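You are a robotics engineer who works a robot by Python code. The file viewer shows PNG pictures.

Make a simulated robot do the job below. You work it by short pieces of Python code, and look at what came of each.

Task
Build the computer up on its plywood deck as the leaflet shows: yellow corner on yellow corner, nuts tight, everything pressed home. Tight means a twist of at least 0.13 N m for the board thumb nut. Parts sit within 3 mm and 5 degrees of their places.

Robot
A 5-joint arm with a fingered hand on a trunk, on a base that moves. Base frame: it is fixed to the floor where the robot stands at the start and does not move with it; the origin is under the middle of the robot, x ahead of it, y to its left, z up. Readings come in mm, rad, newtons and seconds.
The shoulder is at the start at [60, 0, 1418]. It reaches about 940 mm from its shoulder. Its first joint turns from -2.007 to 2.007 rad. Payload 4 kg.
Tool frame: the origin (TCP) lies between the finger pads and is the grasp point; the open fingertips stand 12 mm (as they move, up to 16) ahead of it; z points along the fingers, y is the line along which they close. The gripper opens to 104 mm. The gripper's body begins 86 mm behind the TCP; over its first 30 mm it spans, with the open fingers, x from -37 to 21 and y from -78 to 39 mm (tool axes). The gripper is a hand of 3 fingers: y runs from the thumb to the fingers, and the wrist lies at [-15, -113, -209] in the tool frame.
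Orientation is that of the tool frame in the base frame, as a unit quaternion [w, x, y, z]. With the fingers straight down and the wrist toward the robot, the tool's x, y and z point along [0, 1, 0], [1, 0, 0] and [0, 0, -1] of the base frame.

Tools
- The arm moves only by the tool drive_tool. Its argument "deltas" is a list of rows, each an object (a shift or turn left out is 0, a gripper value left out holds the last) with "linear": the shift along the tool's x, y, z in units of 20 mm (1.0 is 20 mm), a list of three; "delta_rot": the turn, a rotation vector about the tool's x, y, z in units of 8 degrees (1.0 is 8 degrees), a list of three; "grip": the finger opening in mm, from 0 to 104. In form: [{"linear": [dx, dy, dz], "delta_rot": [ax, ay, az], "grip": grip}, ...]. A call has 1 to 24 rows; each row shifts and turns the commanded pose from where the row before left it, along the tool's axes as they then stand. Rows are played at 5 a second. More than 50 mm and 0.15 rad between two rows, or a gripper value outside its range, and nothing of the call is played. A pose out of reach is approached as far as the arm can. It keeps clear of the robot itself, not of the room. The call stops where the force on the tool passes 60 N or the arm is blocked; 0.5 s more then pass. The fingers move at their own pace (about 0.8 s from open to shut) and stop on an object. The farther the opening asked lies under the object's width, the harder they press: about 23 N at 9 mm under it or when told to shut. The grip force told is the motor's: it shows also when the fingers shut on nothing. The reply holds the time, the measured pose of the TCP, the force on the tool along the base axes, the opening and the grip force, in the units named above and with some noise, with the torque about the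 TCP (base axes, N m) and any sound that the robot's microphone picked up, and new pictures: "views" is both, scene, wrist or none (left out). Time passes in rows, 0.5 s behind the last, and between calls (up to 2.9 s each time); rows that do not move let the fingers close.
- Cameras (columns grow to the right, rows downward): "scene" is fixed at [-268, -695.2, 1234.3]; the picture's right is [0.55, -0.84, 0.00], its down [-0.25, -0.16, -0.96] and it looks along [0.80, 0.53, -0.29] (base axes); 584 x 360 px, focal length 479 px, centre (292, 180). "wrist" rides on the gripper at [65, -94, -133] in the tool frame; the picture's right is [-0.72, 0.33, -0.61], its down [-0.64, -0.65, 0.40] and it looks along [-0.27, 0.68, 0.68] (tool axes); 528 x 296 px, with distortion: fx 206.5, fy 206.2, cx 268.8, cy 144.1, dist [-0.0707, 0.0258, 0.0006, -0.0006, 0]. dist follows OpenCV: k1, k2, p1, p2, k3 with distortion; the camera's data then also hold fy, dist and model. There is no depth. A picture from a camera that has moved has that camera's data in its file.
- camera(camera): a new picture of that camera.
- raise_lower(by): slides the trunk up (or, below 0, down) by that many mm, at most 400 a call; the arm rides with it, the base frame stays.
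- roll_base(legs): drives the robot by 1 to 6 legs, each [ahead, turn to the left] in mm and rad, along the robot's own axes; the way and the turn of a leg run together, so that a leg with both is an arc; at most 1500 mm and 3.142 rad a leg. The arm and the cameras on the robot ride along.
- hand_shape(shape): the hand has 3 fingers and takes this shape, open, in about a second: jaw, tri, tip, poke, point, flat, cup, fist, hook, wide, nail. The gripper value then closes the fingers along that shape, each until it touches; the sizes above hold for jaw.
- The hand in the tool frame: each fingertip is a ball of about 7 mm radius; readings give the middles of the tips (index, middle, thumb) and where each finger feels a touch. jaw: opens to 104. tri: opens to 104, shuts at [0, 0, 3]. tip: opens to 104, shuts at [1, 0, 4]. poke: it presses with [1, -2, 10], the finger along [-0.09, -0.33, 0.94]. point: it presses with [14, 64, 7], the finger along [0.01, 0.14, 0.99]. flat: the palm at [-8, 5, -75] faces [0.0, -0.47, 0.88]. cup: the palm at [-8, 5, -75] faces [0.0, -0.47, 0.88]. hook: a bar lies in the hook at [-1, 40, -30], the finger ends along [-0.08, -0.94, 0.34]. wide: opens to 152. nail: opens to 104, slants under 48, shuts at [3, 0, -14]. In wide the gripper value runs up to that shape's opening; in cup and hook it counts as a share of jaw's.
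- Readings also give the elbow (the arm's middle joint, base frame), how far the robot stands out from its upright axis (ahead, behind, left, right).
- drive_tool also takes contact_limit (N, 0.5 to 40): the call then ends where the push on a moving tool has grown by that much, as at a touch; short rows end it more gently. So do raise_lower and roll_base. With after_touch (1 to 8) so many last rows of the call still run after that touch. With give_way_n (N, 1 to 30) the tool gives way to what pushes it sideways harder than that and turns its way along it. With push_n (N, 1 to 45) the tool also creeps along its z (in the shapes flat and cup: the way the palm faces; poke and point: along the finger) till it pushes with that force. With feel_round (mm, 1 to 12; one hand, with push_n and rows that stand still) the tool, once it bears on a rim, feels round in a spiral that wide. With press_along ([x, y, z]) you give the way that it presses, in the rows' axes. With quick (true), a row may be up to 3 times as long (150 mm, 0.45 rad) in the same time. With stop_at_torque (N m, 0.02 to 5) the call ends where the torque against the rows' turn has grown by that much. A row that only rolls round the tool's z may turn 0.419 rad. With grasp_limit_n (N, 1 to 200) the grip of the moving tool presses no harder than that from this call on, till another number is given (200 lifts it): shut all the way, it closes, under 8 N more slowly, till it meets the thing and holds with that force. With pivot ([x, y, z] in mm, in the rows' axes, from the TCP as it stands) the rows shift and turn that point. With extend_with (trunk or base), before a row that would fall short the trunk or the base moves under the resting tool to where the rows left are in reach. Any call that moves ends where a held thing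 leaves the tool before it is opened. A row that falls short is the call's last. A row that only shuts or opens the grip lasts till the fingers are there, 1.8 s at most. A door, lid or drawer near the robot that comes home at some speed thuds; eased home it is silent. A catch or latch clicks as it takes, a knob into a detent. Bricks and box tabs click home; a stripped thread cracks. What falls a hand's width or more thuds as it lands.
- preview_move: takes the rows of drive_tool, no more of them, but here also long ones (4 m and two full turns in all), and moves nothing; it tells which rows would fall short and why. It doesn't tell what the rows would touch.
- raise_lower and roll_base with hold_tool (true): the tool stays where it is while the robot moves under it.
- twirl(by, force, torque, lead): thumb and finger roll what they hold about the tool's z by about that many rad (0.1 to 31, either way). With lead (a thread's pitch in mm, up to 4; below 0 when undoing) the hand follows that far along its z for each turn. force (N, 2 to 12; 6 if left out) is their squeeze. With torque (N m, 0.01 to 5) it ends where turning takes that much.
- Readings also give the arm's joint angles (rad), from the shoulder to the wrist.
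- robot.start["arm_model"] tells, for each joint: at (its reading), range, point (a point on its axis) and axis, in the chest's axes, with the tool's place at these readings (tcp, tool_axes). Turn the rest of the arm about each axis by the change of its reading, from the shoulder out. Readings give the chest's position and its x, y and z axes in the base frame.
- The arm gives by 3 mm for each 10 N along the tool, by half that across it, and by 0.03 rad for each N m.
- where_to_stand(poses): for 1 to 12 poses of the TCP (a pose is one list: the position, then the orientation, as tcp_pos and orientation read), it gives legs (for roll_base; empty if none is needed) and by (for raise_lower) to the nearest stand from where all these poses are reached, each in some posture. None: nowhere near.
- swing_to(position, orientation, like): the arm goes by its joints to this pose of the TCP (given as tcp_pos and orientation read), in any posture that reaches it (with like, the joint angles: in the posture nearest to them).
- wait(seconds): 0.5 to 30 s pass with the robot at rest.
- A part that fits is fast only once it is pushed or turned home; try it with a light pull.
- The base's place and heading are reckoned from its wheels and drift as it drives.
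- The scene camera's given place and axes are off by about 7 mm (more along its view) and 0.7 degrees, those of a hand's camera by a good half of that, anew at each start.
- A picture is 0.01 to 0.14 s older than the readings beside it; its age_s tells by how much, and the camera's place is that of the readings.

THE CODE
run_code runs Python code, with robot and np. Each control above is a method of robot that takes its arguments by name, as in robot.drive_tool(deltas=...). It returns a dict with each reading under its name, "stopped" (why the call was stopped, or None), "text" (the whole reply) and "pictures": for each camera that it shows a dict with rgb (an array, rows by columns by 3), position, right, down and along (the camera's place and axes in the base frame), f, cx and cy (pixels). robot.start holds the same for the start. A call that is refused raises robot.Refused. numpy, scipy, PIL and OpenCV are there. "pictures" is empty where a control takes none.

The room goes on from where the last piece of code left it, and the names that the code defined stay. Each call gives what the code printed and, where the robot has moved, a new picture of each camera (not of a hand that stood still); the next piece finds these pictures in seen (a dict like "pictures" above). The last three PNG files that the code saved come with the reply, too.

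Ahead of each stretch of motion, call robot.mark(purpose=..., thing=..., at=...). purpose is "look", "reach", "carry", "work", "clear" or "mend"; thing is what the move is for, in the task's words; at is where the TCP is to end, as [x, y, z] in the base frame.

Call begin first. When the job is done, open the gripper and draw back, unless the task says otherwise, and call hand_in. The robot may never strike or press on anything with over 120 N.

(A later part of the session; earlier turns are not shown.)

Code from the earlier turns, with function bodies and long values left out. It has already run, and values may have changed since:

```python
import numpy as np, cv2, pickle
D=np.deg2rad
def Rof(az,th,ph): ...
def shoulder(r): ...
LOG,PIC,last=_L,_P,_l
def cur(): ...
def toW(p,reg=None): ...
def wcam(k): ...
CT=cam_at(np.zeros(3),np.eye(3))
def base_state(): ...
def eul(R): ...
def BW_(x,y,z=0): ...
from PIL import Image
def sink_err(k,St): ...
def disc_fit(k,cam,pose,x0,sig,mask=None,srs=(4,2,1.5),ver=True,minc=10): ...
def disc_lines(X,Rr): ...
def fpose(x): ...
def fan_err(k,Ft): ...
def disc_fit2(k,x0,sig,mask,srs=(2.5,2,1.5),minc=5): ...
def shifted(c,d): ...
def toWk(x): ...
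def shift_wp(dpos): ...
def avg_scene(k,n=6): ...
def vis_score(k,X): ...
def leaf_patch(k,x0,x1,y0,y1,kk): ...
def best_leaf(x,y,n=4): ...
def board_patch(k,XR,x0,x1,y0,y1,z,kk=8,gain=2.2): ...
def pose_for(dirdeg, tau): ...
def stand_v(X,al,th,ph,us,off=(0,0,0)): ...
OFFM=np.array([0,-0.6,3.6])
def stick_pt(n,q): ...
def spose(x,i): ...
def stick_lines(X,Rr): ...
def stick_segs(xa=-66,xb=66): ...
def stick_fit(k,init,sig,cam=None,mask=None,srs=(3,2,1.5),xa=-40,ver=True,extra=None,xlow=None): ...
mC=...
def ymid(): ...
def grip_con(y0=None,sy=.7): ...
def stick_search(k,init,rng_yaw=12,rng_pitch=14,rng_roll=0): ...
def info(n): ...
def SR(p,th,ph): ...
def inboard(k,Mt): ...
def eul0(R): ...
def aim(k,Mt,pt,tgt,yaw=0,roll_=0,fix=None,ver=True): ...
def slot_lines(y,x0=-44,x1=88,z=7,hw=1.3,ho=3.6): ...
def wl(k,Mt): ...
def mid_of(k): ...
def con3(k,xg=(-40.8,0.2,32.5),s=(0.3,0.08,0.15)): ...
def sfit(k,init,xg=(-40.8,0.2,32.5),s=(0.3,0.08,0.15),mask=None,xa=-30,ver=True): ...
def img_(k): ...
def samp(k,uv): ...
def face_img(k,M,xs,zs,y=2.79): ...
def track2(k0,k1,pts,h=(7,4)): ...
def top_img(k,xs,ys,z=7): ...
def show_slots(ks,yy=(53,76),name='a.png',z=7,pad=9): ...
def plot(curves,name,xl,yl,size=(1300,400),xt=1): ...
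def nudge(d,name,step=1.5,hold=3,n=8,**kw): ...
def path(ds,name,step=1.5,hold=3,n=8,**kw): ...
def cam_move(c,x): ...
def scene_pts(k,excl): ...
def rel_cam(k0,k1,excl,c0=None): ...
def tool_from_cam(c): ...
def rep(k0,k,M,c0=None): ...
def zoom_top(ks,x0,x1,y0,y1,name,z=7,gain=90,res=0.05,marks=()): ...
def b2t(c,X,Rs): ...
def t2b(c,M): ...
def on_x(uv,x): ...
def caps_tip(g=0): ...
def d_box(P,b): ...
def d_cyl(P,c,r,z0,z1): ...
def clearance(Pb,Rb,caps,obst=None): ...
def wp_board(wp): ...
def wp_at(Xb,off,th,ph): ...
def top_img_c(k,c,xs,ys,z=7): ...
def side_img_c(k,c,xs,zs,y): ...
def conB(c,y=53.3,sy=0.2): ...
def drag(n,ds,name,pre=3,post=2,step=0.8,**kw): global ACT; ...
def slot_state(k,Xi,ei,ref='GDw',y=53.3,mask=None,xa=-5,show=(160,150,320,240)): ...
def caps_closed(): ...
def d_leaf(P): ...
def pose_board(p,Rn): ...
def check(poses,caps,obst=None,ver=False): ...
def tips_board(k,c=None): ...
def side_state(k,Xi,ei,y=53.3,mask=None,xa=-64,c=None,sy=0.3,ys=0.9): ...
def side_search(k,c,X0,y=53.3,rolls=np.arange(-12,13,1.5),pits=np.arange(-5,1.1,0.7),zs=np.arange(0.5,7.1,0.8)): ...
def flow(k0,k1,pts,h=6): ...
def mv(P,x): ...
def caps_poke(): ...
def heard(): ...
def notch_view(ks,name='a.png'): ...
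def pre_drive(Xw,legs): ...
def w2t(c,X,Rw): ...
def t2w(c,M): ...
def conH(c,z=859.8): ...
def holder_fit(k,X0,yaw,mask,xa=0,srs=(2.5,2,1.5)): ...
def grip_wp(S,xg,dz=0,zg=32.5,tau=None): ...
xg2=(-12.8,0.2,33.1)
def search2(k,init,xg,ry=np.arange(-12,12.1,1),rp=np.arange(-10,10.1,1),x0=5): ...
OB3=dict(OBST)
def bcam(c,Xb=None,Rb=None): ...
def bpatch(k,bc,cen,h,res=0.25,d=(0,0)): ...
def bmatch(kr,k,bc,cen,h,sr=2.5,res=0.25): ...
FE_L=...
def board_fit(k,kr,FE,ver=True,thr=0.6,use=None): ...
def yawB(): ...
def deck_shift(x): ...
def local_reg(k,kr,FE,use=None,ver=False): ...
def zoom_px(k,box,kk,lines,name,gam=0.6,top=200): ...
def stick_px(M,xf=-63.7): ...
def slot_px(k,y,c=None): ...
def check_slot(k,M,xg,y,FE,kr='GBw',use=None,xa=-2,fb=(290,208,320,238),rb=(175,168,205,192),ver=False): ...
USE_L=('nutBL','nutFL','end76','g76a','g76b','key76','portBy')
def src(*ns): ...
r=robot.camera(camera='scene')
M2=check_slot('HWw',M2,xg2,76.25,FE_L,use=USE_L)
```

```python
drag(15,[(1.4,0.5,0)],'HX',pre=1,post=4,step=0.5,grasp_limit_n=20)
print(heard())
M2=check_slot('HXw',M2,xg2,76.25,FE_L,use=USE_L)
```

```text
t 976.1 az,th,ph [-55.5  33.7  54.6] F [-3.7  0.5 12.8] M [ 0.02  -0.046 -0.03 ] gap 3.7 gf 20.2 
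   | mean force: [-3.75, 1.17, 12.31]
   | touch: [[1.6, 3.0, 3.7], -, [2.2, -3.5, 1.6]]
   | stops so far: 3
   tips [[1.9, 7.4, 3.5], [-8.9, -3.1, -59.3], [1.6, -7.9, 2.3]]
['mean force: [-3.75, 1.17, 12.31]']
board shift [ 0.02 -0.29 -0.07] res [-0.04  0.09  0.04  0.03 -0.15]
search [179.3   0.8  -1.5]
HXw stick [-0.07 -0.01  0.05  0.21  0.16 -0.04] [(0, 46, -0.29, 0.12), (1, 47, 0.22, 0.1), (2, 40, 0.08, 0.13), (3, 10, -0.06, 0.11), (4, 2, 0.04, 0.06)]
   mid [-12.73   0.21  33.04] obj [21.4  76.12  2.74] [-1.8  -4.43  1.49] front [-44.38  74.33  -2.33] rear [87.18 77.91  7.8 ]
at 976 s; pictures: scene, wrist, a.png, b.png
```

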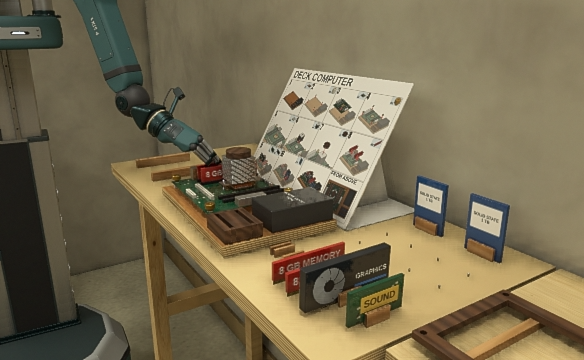

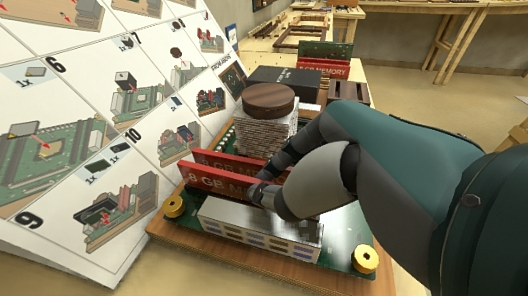

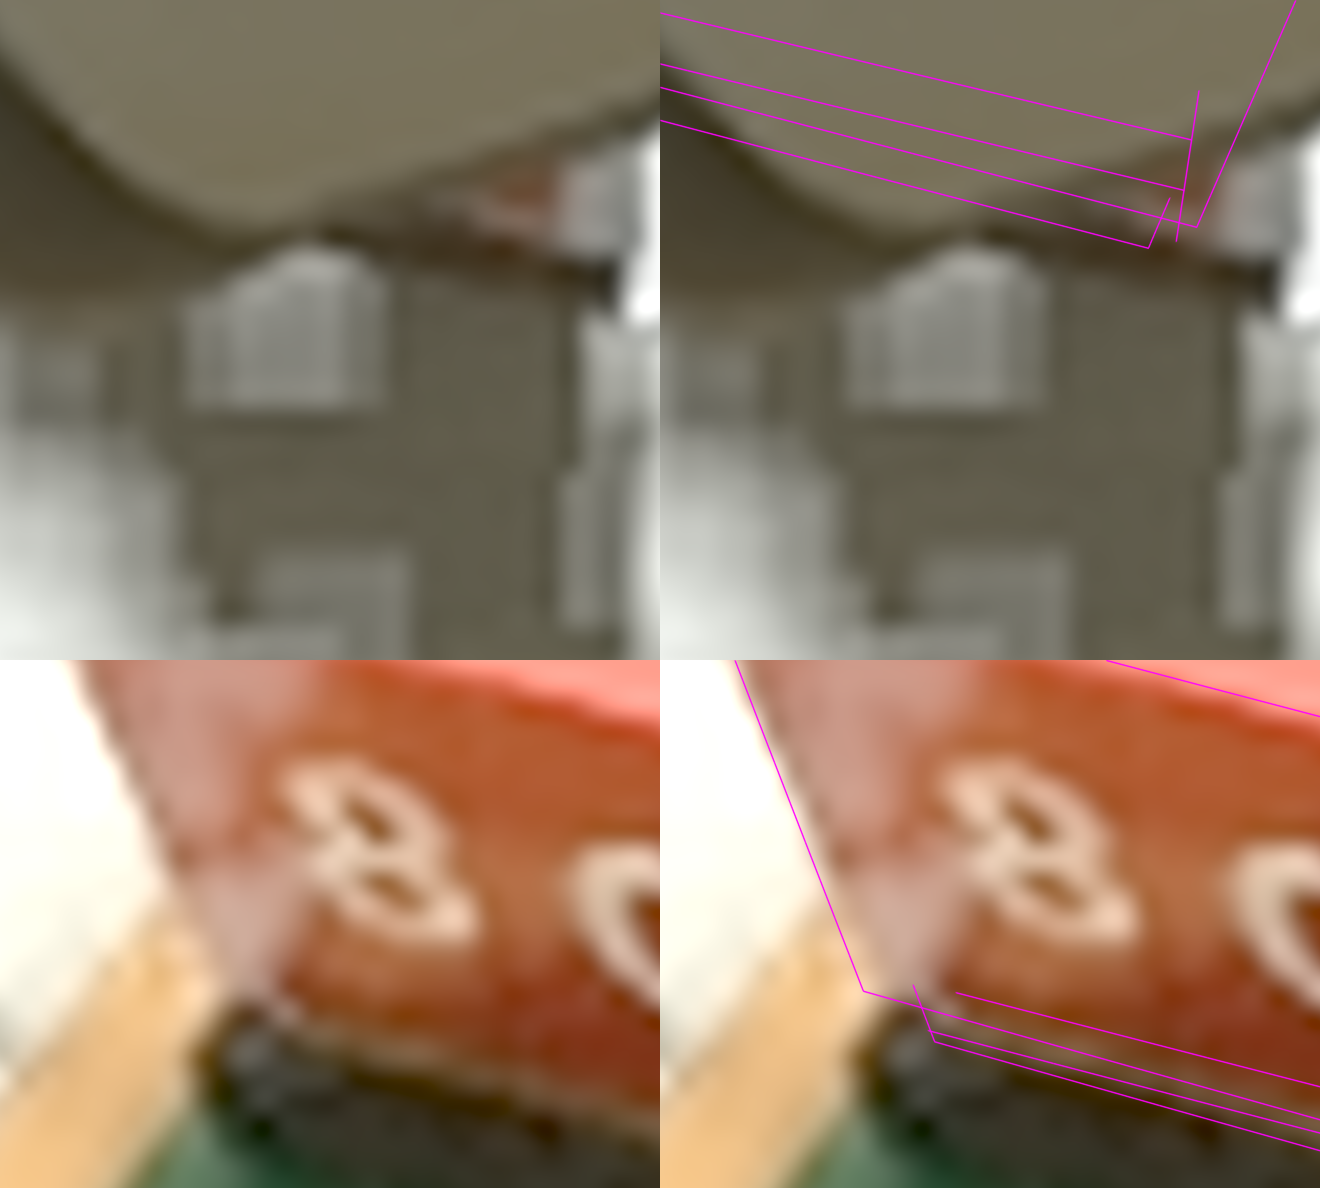

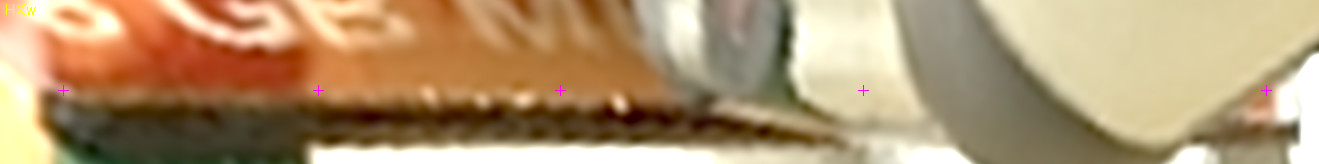

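```python
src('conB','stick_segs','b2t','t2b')
k='HXw'; c=wcam(k)
def fit_free(k,M,y,xg,xa=-2,sy=0.3,s=(1.5,0.3,1.5)):
    c=wcam(k); f1=con3(k,xg,s); f2=conB(c,y,sy)
    M=stick_fit(k,M,(5,5,5,5,5,5),mask=mC,xa=xa,extra=lambda X,R:list(f1(X,R))+list(f2(X,R)))
    X,R=inboard(k,M)
    print('   mid',(M[1].T@(mid_of(k)-M[0])).round(2),'obj',X.round(2),eul(R),'front',(X+R@[-66,0,0]).round(2),'rear',(X+R@[66,0,0]).round(2))
    return M
for k in ('HUw','HVw','HWw','HXw'): Mx=fit_free(k,M2,76.25,xg2)
zs=[zoom_px(k,(170,135,280,215),6,[],None,top=230)[:,:660] for k in ('HUw','HVw','HWw','HXw')]
Image.fromarray(np.vstack([np.hstack(zs[:2]),np.hstack(zs[2:])])).save('a.png')
```

```text
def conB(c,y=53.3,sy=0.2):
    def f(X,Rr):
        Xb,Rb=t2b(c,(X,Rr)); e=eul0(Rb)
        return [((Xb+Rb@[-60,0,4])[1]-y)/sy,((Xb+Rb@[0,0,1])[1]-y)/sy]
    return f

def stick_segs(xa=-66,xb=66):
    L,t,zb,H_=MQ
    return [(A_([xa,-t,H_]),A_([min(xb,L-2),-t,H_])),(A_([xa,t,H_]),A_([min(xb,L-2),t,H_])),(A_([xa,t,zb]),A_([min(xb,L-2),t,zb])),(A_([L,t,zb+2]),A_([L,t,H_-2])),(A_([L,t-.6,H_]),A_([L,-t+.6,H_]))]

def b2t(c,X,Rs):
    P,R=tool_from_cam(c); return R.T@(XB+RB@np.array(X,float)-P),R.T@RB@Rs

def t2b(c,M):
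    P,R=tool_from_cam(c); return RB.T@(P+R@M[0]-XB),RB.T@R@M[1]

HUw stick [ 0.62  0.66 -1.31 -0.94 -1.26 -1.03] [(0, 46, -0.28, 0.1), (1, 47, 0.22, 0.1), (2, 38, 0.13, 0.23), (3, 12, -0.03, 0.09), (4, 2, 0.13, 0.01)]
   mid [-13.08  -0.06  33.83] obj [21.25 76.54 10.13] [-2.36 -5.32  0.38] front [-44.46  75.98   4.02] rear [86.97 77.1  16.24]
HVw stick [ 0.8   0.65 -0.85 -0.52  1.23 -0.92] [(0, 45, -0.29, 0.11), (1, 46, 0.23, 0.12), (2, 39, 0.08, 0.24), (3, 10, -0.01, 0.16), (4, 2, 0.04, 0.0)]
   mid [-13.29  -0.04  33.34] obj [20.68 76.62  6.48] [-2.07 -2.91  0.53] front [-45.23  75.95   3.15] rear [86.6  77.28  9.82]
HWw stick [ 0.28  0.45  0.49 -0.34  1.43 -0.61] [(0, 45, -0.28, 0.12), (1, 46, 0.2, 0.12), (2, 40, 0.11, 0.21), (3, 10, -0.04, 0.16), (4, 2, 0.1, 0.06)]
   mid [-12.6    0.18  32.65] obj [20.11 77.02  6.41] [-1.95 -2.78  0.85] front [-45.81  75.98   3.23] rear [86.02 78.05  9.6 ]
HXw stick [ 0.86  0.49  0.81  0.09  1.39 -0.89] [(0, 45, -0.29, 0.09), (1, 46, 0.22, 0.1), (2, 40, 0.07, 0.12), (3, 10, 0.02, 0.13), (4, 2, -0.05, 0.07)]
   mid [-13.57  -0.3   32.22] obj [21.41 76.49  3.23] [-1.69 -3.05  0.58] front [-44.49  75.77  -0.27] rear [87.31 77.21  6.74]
at 976 s; pictures: a.png
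```

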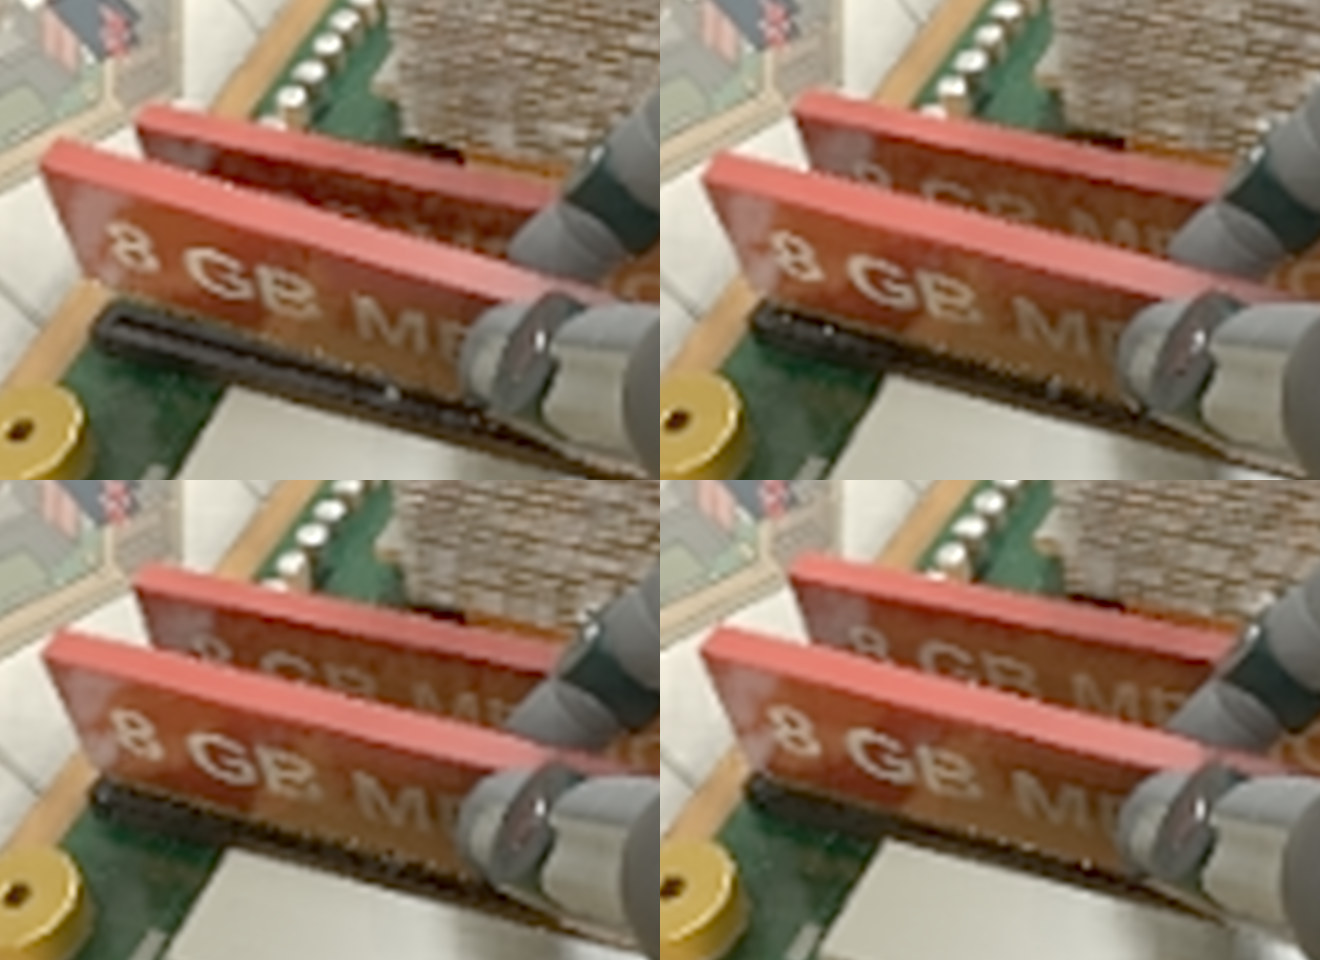

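```python
drag(22,[(0.4,0.8,0)],'HY',pre=1,post=5,step=0.5,grasp_limit_n=23)
print(heard())
M2=check_slot('HYw',M2,xg2,76.25,FE_L,use=USE_L); Mx=fit_free('HYw',M2,76.25,xg2)
zs=[zoom_px(k,(170,135,280,215),6,[],None,top=230)[:,:660] for k in ('HXw','HYw')]
Image.fromarray(np.hstack(zs)).save('b.png')
```

```text
t 977.8 az,th,ph [-55.5  33.3  54.6] F [-3.9 -1.  22.1] M [-0.03  -0.056 -0.02 ] gap 4.2 gf 22.9 
   | mean force: [-3.55, 0.67, 20.92]
   | touch: [[1.5, 3.2, 3.1], -, [2.4, -3.1, 2.2]]
   | stops so far: 3
   tips [[1.9, 7.4, 3.5], [-8.9, -3.1, -59.3], [1.6, -7.9, 2.3]]
['mean force: [-3.55, 0.67, 20.92]']
board shift [ 0.05 -0.33 -0.07] res [ 0.07 -0.03 -0.07 -0.    2.11 -0.19]
search [175.7   0.    0. ]
HYw stick [-0.07 -0.06  0.86 -0.62  1.33 -0.23] [(0, 46, -0.29, 0.13), (1, 47, 0.17, 0.13), (2, 38, 0.04, 0.09), (3, 9, -0.01, 0.09), (4, 2, 0.0, 0.07)]
   mid [-12.71   0.27  32.24] obj [21.63 76.05  1.66] [-2.73 -3.47  1.28] front [-44.23  74.48  -2.3 ] rear [87.49 77.62  5.62]
HYw stick [ 0.62  0.47  0.97  0.05  1.31 -0.68] [(0, 45, -0.27, 0.08), (1, 46, 0.23, 0.11), (2, 38, 0.04, 0.1), (3, 9, 0.05, 0.11), (4, 2, -0.02, 0.06)]
   mid [-13.29  -0.21  31.26] obj [21.44 76.43  2.32] [-2.67 -2.18  0.57] front [-44.51  75.71  -0.17] rear [87.39 77.14  4.81]
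at 978 s; pictures: scene, wrist, a.png, b.png
```

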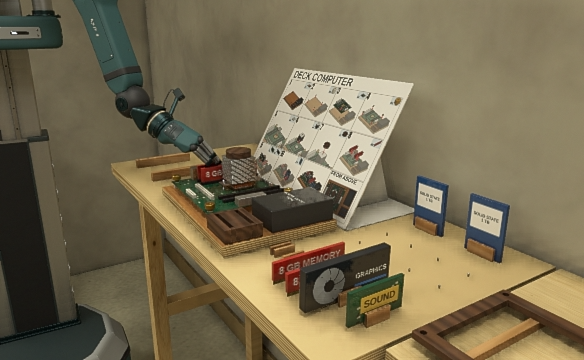

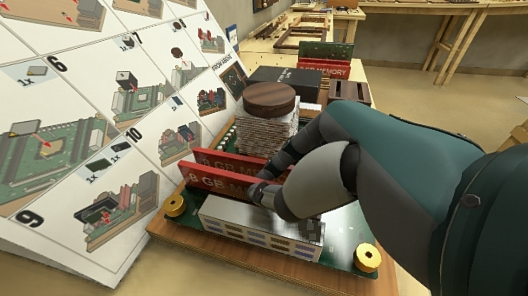

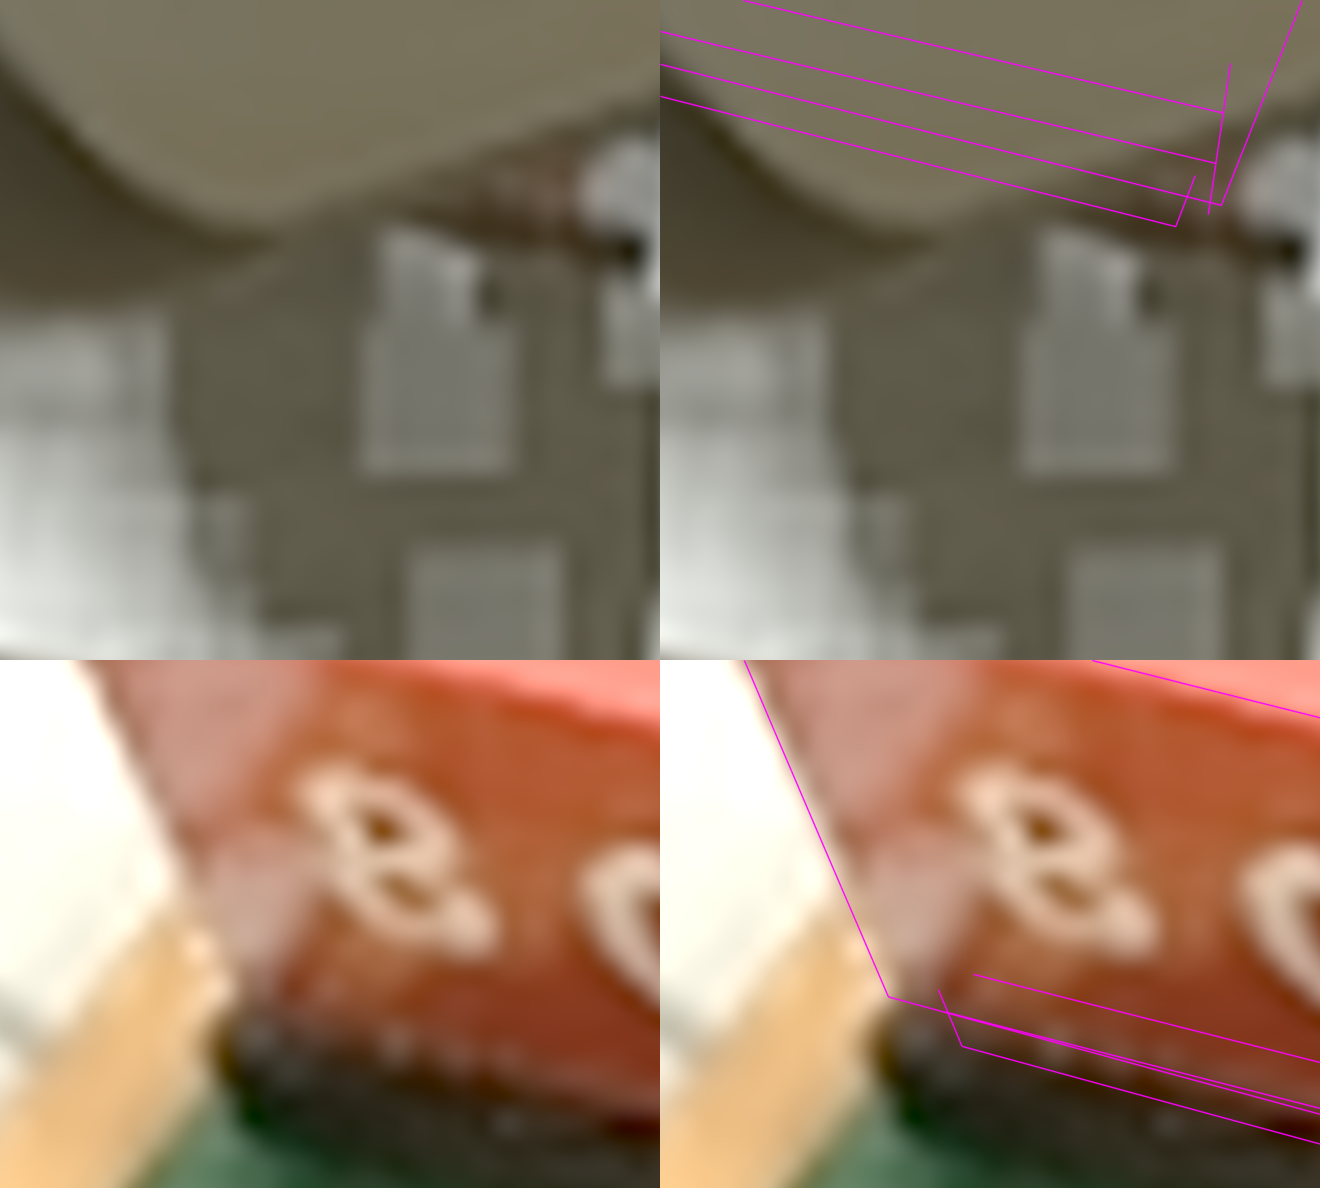

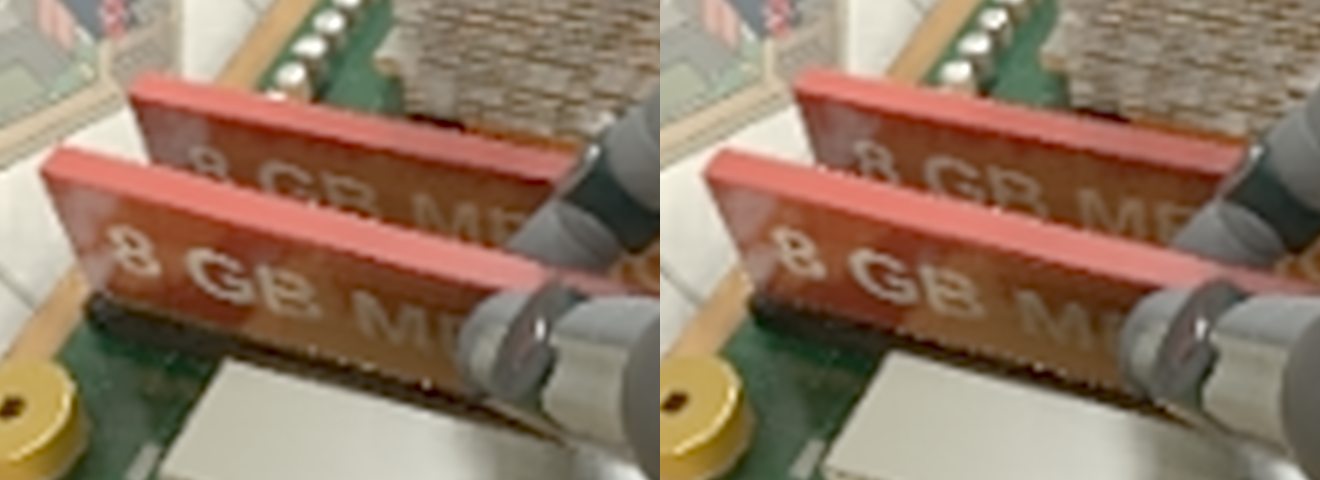

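```python
drag(30,[(0.5,0.9,0)],'HZ',pre=1,post=4,step=0.6,grasp_limit_n=23)
print(heard())
PIC['HZw']['fix']=dict(local_reg('HZw','GBw',FE_L,use=USE_L)); Mx=fit_free('HZw',Mx,76.25,(-13.2,0,31.3))
zs=[zoom_px(k,(170,135,280,215),6,[],None,top=230)[:,:660] for k in ('HYw','HZw')]
Image.fromarray(np.hstack(zs)).save('b.png')
```

```text
t 979.4 az,th,ph [-55.3  33.   54.7] F [-2.5 -1.9 29.7] M [-0.08  -0.067 -0.01 ] gap 4.2 gf 22.8 
   | mean force: [-2.52, -0.8, 28.26]
   | touch: [[1.6, 4.0, 4.2], -, [2.6, -3.6, 1.7]]
   | heard: snap
   | stops so far: 3
   tips [[1.9, 7.4, 3.5], [-8.9, -3.1, -59.3], [3.1, -7.6, 1.7]]
['mean force: [-2.52, -0.8, 28.26]', 'heard: snap']
board shift [ 0.06 -0.14 -0.01] res [-0.05  0.32 -0.13  0.03  0.59 -0.21 -0.05]
HZw stick [ 0.44 -0.21  1.63  0.99  1.83 -0.12] [(0, 44, -0.28, 0.11), (1, 45, 0.21, 0.12), (2, 39, 0.06, 0.18), (3, 9, -0.02, 0.16), (4, 2, -0.04, 0.03)]
   mid [-13.27  -0.21  30.33] obj [21.25 76.39  0.54] [-1.94 -0.52  0.37] front [-44.75  75.96  -0.05] rear [87.24 76.83  1.14]
at 979 s; pictures: scene, wrist, b.png
```

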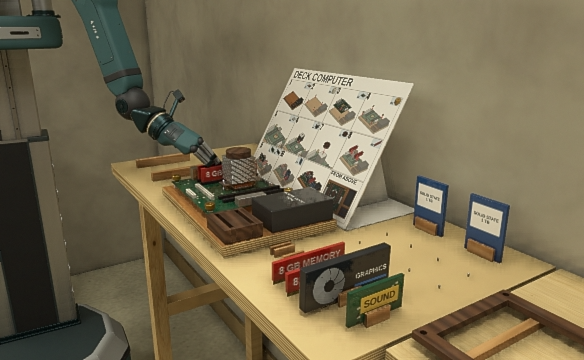

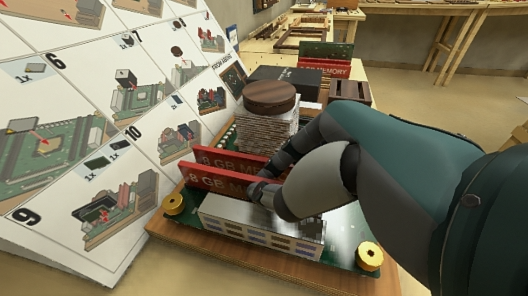

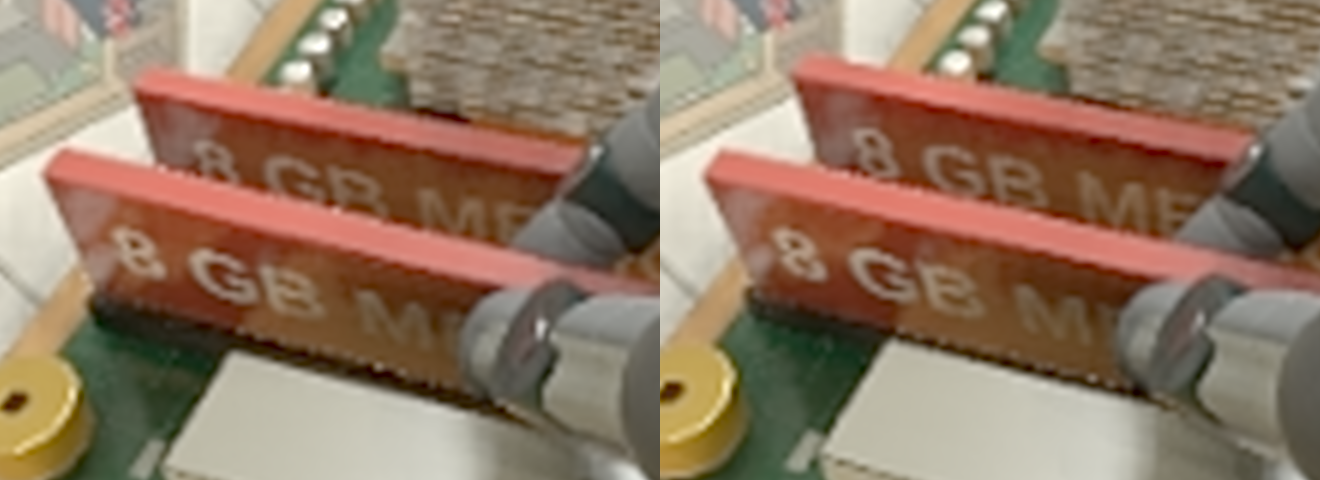

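```python
robot.mark(purpose='clear',thing='memory stick',at=[float(x) for x in shift_wp((0,0,75))[0]])
drag(2,[(-1.5,-2.2,0)],'IA',pre=0,post=3,step=0.7,grasp_limit_n=8)
print(heard())
p,R,a=cur(); print('lean',np.rad2deg(np.arccos(-R[2,2])), np.rad2deg(a))
PIC['IAw']['fix']=dict(local_reg('IAw','GBw',FE_L,use=USE_L)); Mx=fit_free('IAw',Mx,76.25,(-13.2,0,30.5))
print(tips_board('IAw',wcam('IAw')).round(1)); print('cam',bcam(wcam('IAw'))['position'].round(1))
Pb,Rb=pose_board(p,R); print(Pb,clearance(Pb,Rb,caps_tip(4),OB3),clearance(Pb+[0,0,5],Rb,caps_tip(9),OB3))
```

```text
t 981.1 az,th,ph [-55.4  34.1  54.5] F [ 2.  -0.1  3.1] M [-0.032 -0.003  0.01 ] gap 3.4 gf 7.9 
   | mean force: [0.98, -0.95, 3.01]
   | touch: [[1.0, 3.4, 4.2], -, [1.7, -3.7, 2.9]]
   | stops so far: 3
   tips [[1.1, 8.2, 4.4], [-8.9, -3.1, -59.3], [2.2, -9.2, 2.3]]
['mean force: [0.98, -0.95, 3.01]']
lean 42.53870972041944 [-78.435  34.068  54.532]
board shift [-0.08 -0.35 -0.06] res [-0.12  0.09 -0.06  0.04  0.68 -0.55  0.52 -0.16]
IAw stick [-0.47  0.4  -1.83 -0.7  -0.88  0.14] [(0, 45, -0.26, 0.08), (1, 46, 0.21, 0.12), (2, 35, 0.08, 0.13), (3, 8, 0.03, 0.14), (4, 2, -0.1, 0.07)]
   mid [-12.93  -0.21  31.02] obj [20.94 76.64  1.2 ] [-1.85 -0.58  0.61] front [-45.05  75.92   0.54] rear [86.94 77.36  1.86]
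[[  7.5  68.5  31.3]
 [-42.1  84.5  71. ]
 [  7.9  86.   32.8]]
cam [-33.2 182.  175. ]
[ 5.462 77.507 33.934] {'sink': (16.6, 2), 'fan': (27.8, 2), 'port': (-0.2, 5), 'leaf': (122.8, 5), 'stick1': (0.0, 1)} {'sink': (14.7, 2), 'fan': (25.5, 2), 'port': (2.4, 5), 'leaf': (125.0, 5), 'stick1': (0.7, 0)}
at 981 s; pictures: scene, wrist
```

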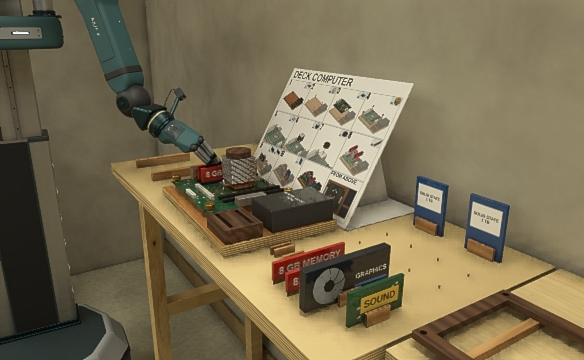

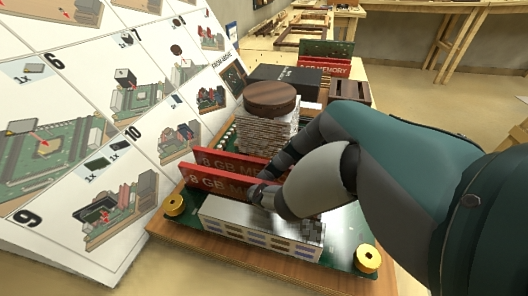

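```python
OB4=dict(OB3); OB4['stick2']=lambda P:d_box(P,(-45,87.5,73.3,79.2,7,38.5))
OB4['pwr']=lambda P:d_box(P,(-30,30,-112,-94,0,14)); OB4['psu']=lambda P:d_box(P,(-28,108,-230,-140,-20,28))
OB5=dict(OB4); OB5['stick3']=lambda P:d_box(P,(-45,87.5,-79.2,-73.3,7,38.5))
def hidden(C,P,obs):
    L=np.linspace(C,P,200)[:-3]
    return [n for n,f in obs.items() if n!='leaf' and f(L).min()<0]
for y,obs in ((-76.25,OB4),(-53.25,OB5)):
  for tau in (20,27,33,40,47):
    al,th,ph=pose_for(-90,tau); Rb=Rof(D(al),D(th),D(ph))
    for xg in (0,-7,-14,-22,-29,-36):
        Pb=np.array([21+xg,y,33.0])-Rb@OFFM; cl=clearance(Pb,Rb,caps_tip(5),obs); C=Pb+Rb@CT['position']
        print(y,tau,xg,'al %.0f th %.0f ph %.0f'%(al,th,ph),{k:v for k,v in cl.items() if v[0]<12},'cam',C.round(0),'key',hidden(C,np.array([33.4,y,7.]),obs),'rear',hidden(C,np.array([88,y,7.]),obs),hidden(C,np.array([70,y,7.]),obs),'front',hidden(C,np.array([-44,y,7.]),obs))
```

```text
-76.25 20 0 al -66 th 49 ph 31 {'sink': (8.3, 7), 'fan': (11.4, 7)} cam [ 36.  19. 188.] key [] rear [] [] front []
-76.25 20 -7 al -66 th 49 ph 31 {'sink': (8.3, 7)} cam [ 29.  19. 188.] key [] rear [] [] front []
-76.25 20 -14 al -66 th 49 ph 31 {'sink': (8.4, 7)} cam [ 22.  19. 188.] key [] rear [] [] front []
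-76.25 20 -22 al -66 th 49 ph 31 {'sink': (10.3, 7)} cam [ 14.  19. 188.] key [] rear [] [] front []
-76.25 20 -29 al -66 th 49 ph 31 {} cam [  7.  19. 188.] key [] rear [] [] front []
-76.25 20 -36 al -66 th 49 ph 31 {} cam [ -0.  19. 188.] key [] rear [] [] front []
-76.25 27 0 al -59 th 45 ph 40 {'sink': (7.9, 7)} cam [ 17.  19. 189.] key [] rear [] [] front []
-76.25 27 -7 al -59 th 45 ph 40 {'sink': (7.9, 7)} cam [ 10.  19. 189.] key [] rear [] [] front []
-76.25 27 -14 al -59 th 45 ph 40 {'sink': (8.9, 7)} cam [  3.  19. 189.] key [] rear [] [] front []
-76.25 27 -22 al -59 th 45 ph 40 {} cam [ -5.  19. 189.] key [] rear [] [] front []
-76.25 27 -29 al -59 th 45 ph 40 {} cam [-12.  19. 189.] key [] rear [] [] front []
-76.25 27 -36 al -59 th 45 ph 40 {} cam [-19.  19. 189.] key [] rear [] [] front []
-76.25 33 0 al -54 th 42 ph 47 {'sink': (7.7, 7)} cam [  0.  19. 187.] key [] rear [] [] front []
-76.25 33 -7 al -54 th 42 ph 47 {'sink': (8.0, 7)} cam [ -7.  19. 187.] key [] rear [] [] front []
-76.25 33 -14 al -54 th 42 ph 47 {'sink': (10.0, 7)} cam [-14.  19. 187.] key [] rear [] [] front []
-76.25 33 -22 al -54 th 42 ph 47 {} cam [-22.  19. 187.] key [] rear [] [] front []
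-76.25 33 -29 al -54 th 42 ph 47 {} cam [-29.  19. 187.] key [] rear [] [] front []
-76.25 33 -36 al -54 th 42 ph 47 {} cam [-36.  19. 187.] key [] rear [] [] front []
-76.25 40 0 al -50 th 38 ph 54 {'sink': (7.6, 7)} cam [-18.  19. 184.] key [] rear [] [] front []
-76.25 40 -7 al -50 th 38 ph 54 {'sink': (9.0, 7)} cam [-25.  19. 184.] key [] rear [] [] front []
-76.25 40 -14 al -50 th 38 ph 54 {'sink': (11.9, 7)} cam [-32.  19. 184.] key [] rear [] [] front []
-76.25 40 -22 al -50 th 38 ph 54 {} cam [-40.  19. 184.] key [] rear [] [] front []
-76.25 40 -29 al -50 th 38 ph 54 {} cam [-47.  19. 184.] key [] rear [] [] front []
-76.25 40 -36 al -50 th 38 ph 54 {} cam [-54.  19. 184.] key [] rear [] [] front []
-76.25 47 0 al -46 th 33 ph 61 {'sink': (8.2, 7)} cam [-36.  19. 178.] key [] rear [] [] front []
-76.25 47 -7 al -46 th 33 ph 61 {'sink': (10.4, 7)} cam [-43.  19. 178.] key [] rear [] [] front []
-76.25 47 -14 al -46 th 33 ph 61 {} cam [-50.  19. 178.] key [] rear [] [] front []
-76.25 47 -22 al -46 th 33 ph 61 {} cam [-58.  19. 178.] key [] rear [] [] front []
-76.25 47 -29 al -46 th 33 ph 61 {} cam [-65.  19. 178.] key [] rear [] [] front []
-76.25 47 -36 al -46 th 33 ph 61 {} cam [-72.  19. 178.] key [] rear [] [] front []
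-53.25 20 0 al -66 th 49 ph 31 {'sink': (-11.5, 7), 'fan': (-10.0, 7), 'stick3': (-0.9, 0)} cam [ 36.  42. 188.] key ['sink', 'fan'] rear [] [] front []
-53.25 20 -7 al -66 th 49 ph 31 {'sink': (-11.5, 7), 'fan': (-6.2, 7), 'stick3': (-0.9, 0)} cam [ 29.  42. 188.] key ['sink', 'fan'] rear [] [] front []
-53.25 20 -14 al -66 th 49 ph 31 {'sink': (-11.1, 7), 'fan': (-1.6, 7), 'stick3': (-0.9, 0)} cam [ 22.  42. 188.] key ['sink', 'fan'] rear [] [] front []
-53.25 20 -22 al -66 th 49 ph 31 {'sink': (-5.7, 7), 'fan': (4.4, 7), 'stick3': (-0.9, 0)} cam [ 14.  42. 188.] key ['sink', 'fan'] rear [] [] front []
-53.25 20 -29 al -66 th 49 ph 31 {'sink': (0.6, 7), 'fan': (10.1, 7), 'stick3': (-0.9, 0)} cam [  7.  42. 188.] key ['sink', 'fan'] rear [] ['sink', 'fan'] front []
-53.25 20 -36 al -66 th 49 ph 31 {'sink': (6.3, 6), 'stick3': (-0.9, 0)} cam [ -0.  42. 188.] key ['sink', 'fan'] rear [] ['sink', 'fan'] front []
-53.25 27 0 al -59 th 45 ph 40 {'sink': (-13.4, 7), 'fan': (-7.4, 7), 'stick3': (-0.9, 1)} cam [ 17.  42. 189.] key ['sink', 'fan'] rear [] [] front []
-53.25 27 -7 al -59 th 45 ph 40 {'sink': (-13.3, 7), 'fan': (-3.0, 7), 'stick3': (-0.9, 1)} cam [ 10.  42. 189.] key ['sink', 'fan'] rear [] [] front []
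-53.25 27 -14 al -59 th 45 ph 40 {'sink': (-9.4, 7), 'fan': (2.0, 7), 'stick3': (-0.9, 1)} cam [  3.  42. 189.] key ['sink', 'fan'] rear [] ['sink', 'fan'] front []
-53.25 27 -22 al -59 th 45 ph 40 {'sink': (-2.0, 7), 'fan': (8.3, 7), 'stick3': (-0.9, 1)} cam [ -5.  42. 189.] key ['sink', 'fan'] rear [] ['sink', 'fan'] front []
-53.25 27 -29 al -59 th 45 ph 40 {'sink': (2.6, 6), 'stick3': (-0.9, 1)} cam [-12.  42. 189.] key ['sink', 'fan'] rear [] ['sink', 'fan'] front []
-53.25 27 -36 al -59 th 45 ph 40 {'sink': (7.3, 6), 'stick3': (-0.9, 1)} cam [-19.  42. 189.] key ['sink', 'fan'] rear ['fan'] ['sink', 'fan'] front []
-53.25 33 0 al -54 th 42 ph 47 {'sink': (-15.0, 7), 'fan': (-5.0, 7), 'stick3': (-0.9, 1)} cam [  0.  42. 187.] key ['sink', 'fan'] rear [] ['sink', 'fan'] front []
-53.25 33 -7 al -54 th 42 ph 47 {'sink': (-12.8, 7), 'fan': (-0.3, 7), 'stick3': (-0.9, 1)} cam [ -7.  42. 187.] key ['sink', 'fan'] rear [] ['sink', 'fan'] front []
-53.25 33 -14 al -54 th 42 ph 47 {'sink': (-6.4, 7), 'fan': (5.1, 7), 'stick3': (-0.9, 1)} cam [-14.  42. 187.] key ['sink', 'fan'] rear [] ['sink', 'fan'] front []
-53.25 33 -22 al -54 th 42 ph 47 {'sink': (-0.1, 6), 'fan': (11.6, 7), 'stick3': (-0.9, 1)} cam [-22.  42. 187.] key ['sink', 'fan'] rear ['fan'] ['sink', 'fan'] front []
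-53.25 33 -29 al -54 th 42 ph 47 {'sink': (3.2, 6), 'stick3': (-0.9, 1)} cam [-29.  42. 187.] key ['sink', 'fan'] rear ['sink', 'fan'] ['sink', 'fan'] front []
-53.25 33 -36 al -54 th 42 ph 47 {'sink': (8.1, 6), 'stick3': (-0.9, 1)} cam [-36.  42. 187.] key ['sink', 'fan'] rear ['sink', 'fan'] ['sink', 'fan'] front []
-53.25 40 0 al -50 th 38 ph 54 {'sink': (-15.0, 7), 'fan': (-2.1, 7), 'stick3': (-1.2, 1)} cam [-18.  42. 184.] key ['sink', 'fan'] rear ['fan'] ['sink', 'fan'] front []
-53.25 40 -7 al -50 th 38 ph 54 {'sink': (-9.1, 7), 'fan': (3.0, 7), 'stick3': (-1.2, 1)} cam [-25.  42. 184.] key ['sink', 'fan'] rear ['sink', 'fan'] ['sink', 'fan'] front []
-53.25 40 -14 al -50 th 38 ph 54 {'sink': (-2.6, 6), 'fan': (8.6, 7), 'stick3': (-1.2, 1)} cam [-32.  42. 184.] key ['sink', 'fan'] rear ['sink', 'fan'] ['sink', 'fan'] front []
-53.25 40 -22 al -50 th 38 ph 54 {'sink': (0.6, 6), 'stick3': (-1.2, 1)} cam [-40.  42. 184.] key ['sink', 'fan'] rear ['sink', 'fan'] ['sink', 'fan'] front []
-53.25 40 -29 al -50 th 38 ph 54 {'sink': (3.8, 6), 'stick3': (-1.2, 1)} cam [-47.  42. 184.] key ['sink', 'fan'] rear ['sink', 'fan'] ['sink', 'fan'] front []
-53.25 40 -36 al -50 th 38 ph 54 {'sink': (9.0, 6), 'stick3': (-1.2, 1)} cam [-54.  42. 184.] key ['sink'] rear ['sink', 'fan'] ['sink', 'fan'] front []
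-53.25 47 0 al -46 th 33 ph 61 {'sink': (-12.0, 7), 'fan': (1.3, 7), 'stick3': (-1.5, 1)} cam [-36.  42. 178.] key ['sink', 'fan'] rear ['sink', 'fan'] ['sink', 'fan'] front []
-53.25 47 -7 al -46 th 33 ph 61 {'sink': (-5.3, 7), 'fan': (6.5, 7), 'stick3': (-1.5, 1)} cam [-43.  42. 178.] key ['sink', 'fan'] rear ['sink', 'fan'] ['sink', 'fan'] front []
-53.25 47 -14 al -46 th 33 ph 61 {'sink': (-1.8, 6), 'stick3': (-1.5, 1)} cam [-50.  42. 178.] key ['sink'] rear ['sink', 'fan'] ['sink', 'fan'] front []
-53.25 47 -22 al -46 th 33 ph 61 {'sink': (1.1, 6), 'stick3': (-1.5, 1)} cam [-58.  42. 178.] key ['sink'] rear ['sink', 'fan'] ['sink', 'fan'] front []
-53.25 47 -29 al -46 th 33 ph 61 {'sink': (4.5, 6), 'stick3': (-1.5, 1)} cam [-65.  42. 178.] key ['sink'] rear ['sink', 'fan'] ['sink', 'fan'] front []
-53.25 47 -36 al -46 th 33 ph 61 {'sink': (9.8, 6), 'stick3': (-1.5, 1)} cam [-72.  42. 178.] key ['sink'] rear ['sink', 'fan'] ['sink', 'fan'] front []
at 981 s; pictures: none, as the robot has not moved
```

```python
b,H=base_state(); print(b,np.rad2deg(H),toW(shoulder(last)))
def line_u(v): return 38+(v-755)*np.tan(D(4.2))
for nm,X,dr in (('pick3',(414.2-5,-201,892.5),-90.2),('place3',BW_(16,-76.25,34),-92.8),('pick4',(414-32,-240.4,892.5),-90.2),('place4',BW_(-11,-53.25,34),-92.8)):
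    for tau in (20,24,27,30,33,36,40):
        al,th,ph=pose_for(dr,tau); v=400
        for i in range(6): v,r=stand_v(X,al,th,ph,line_u(v),OFFM)
        print(nm,tau,'al %.1f th %.1f ph %.1f'%(al,th,ph),'shoulder u %.0f v %.0f r %.0f'%(line_u(v),v,r))
xs=np.arange(100,-70,-0.2); ys=np.arange(-90,90,0.2)
ims=[]
for k in ('GBw','FTw'):
    try: ims.append(np.clip(255*(np.clip(top_img(k,xs,ys,7),0,255)/120)**0.7,0,255).astype(np.uint8))
    except Exception as e: print(k,e)
Image.fromarray(np.hstack(ims)).save('a.png'); print(list(PIC.keys())[-120:])
```

```text
[ 45.747 819.996] -94.51478104463335 [  40.825  760.199 1357.606]
pick3 20 al -65.8 th 48.6 ph 31.2 shoulder u 25 v 574 r 775
pick3 24 al -61.8 th 46.9 ph 36.5 shoulder u 16 v 459 r 679
pick3 27 al -59.1 th 45.4 ph 40.2 shoulder u 11 v 394 r 628
pick3 30 al -56.6 th 43.8 ph 43.8 shoulder u 8 v 341 r 589
pick3 33 al -54.3 th 42.1 ph 47.2 shoulder u 4 v 298 r 558
pick3 36 al -52.2 th 40.3 ph 50.4 shoulder u 2 v 262 r 535
pick3 40 al -49.7 th 37.7 ph 54.3 shoulder u -1 v 222 r 512
place3 20 al -68.4 th 48.6 ph 31.2 shoulder u 56 v 999 r 906
place3 24 al -64.4 th 46.9 ph 36.5 shoulder u 45 v 854 r 779
place3 27 al -61.7 th 45.4 ph 40.2 shoulder u 39 v 773 r 710
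place3 30 al -59.2 th 43.8 ph 43.8 shoulder u 35 v 709 r 658
place3 33 al -56.9 th 42.1 ph 47.2 shoulder u 31 v 657 r 617
place3 36 al -54.8 th 40.3 ph 50.4 shoulder u 28 v 614 r 585
place3 40 al -52.3 th 37.7 ph 54.3 shoulder u 24 v 567 r 552
pick4 20 al -65.8 th 48.6 ph 31.2 shoulder u 18 v 489 r 727
pick4 24 al -61.8 th 46.9 ph 36.5 shoulder u 10 v 380 r 638
pick4 27 al -59.1 th 45.4 ph 40.2 shoulder u 6 v 318 r 591
pick4 30 al -56.6 th 43.8 ph 43.8 shoulder u 2 v 269 r 554
pick4 33 al -54.3 th 42.1 ph 47.2 shoulder u -1 v 228 r 527
pick4 36 al -52.2 th 40.3 ph 50.4 shoulder u -3 v 194 r 505
pick4 40 al -49.7 th 37.7 ph 54.3 shoulder u -6 v 156 r 484
place4 20 al -68.4 th 48.6 ph 31.2 shoulder u 53 v 964 r 845
place4 24 al -64.4 th 46.9 ph 36.5 shoulder u 43 v 828 r 726
place4 27 al -61.7 th 45.4 ph 40.2 shoulder u 38 v 753 r 663
place4 30 al -59.2 th 43.8 ph 43.8 shoulder u 33 v 692 r 614
place4 33 al -56.9 th 42.1 ph 47.2 shoulder u 30 v 643 r 576
place4 36 al -54.8 th 40.3 ph 50.4 shoulder u 27 v 603 r 547
place4 40 al -52.3 th 37.7 ph 54.3 shoulder u 24 v 559 r 517
['FQs', 'avgs', 'FRw', 'FRs', 'FSw', 'FSs', 'FTw', 'FTs', 'FUw', 'FUs', 'FVw', 'FVs', 'FWw', 'FWs', 'GAw', 'GAs', 'GBw', 'GBs', 'GCw', 'GCs', 'GDw', 'GDs', 'GEw', 'GEs', 'GFw', 'GFs', 'GGw', 'GGs', 'GHw', 'GHs', 'GIw', 'GIs', 'GJw', 'GJs', 'GKw', 'GKs', 'GLw', 'GLs', 'GMw', 'GMs', 'GNw', 'GNs', 'GOw', 'GOs', 'GPw', 'GPs', 'GQw', 'GQs', 'GRw', 'GRs', 'GSw', 'GSs', 'GTw', 'GTs', 'GUw', 'GUs', 'GVw', 'GVs', 'GWw', 'GWs', 'GXw', 'GXs', 'GYw', 'GYs', 'GZw', 'GZs', 'HAw', 'HAs', 'HBw', 'HBs', 'HCw', 'HCs', 'HDw', 'HDs', 'HEw', 'HEs', 'HFw', 'HFs', 'HGw', 'HGs', 'HHw', 'HHs', 'HIw', 'HIs', 'HJw', 'HJs', 'HKw', 'HKs', 'HLw', 'HLs', 'HMw', 'HMs', 'HNw', 'HNs', 'HOw', 'HOs', 'HPw', 'HPs', 'HQw', 'HQs', 'HRw', 'HRs',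 'HSw', 'HSs', 'HTw', 'HTs', 'HUw', 'HUs', 'HVw', 'HVs', 'HWw', 'HWs', 'HXw', 'HXs', 'HYw', 'HYs', 'HZw', 'HZs', 'IAw', 'IAs']
at 981 s; pictures: a.png
```

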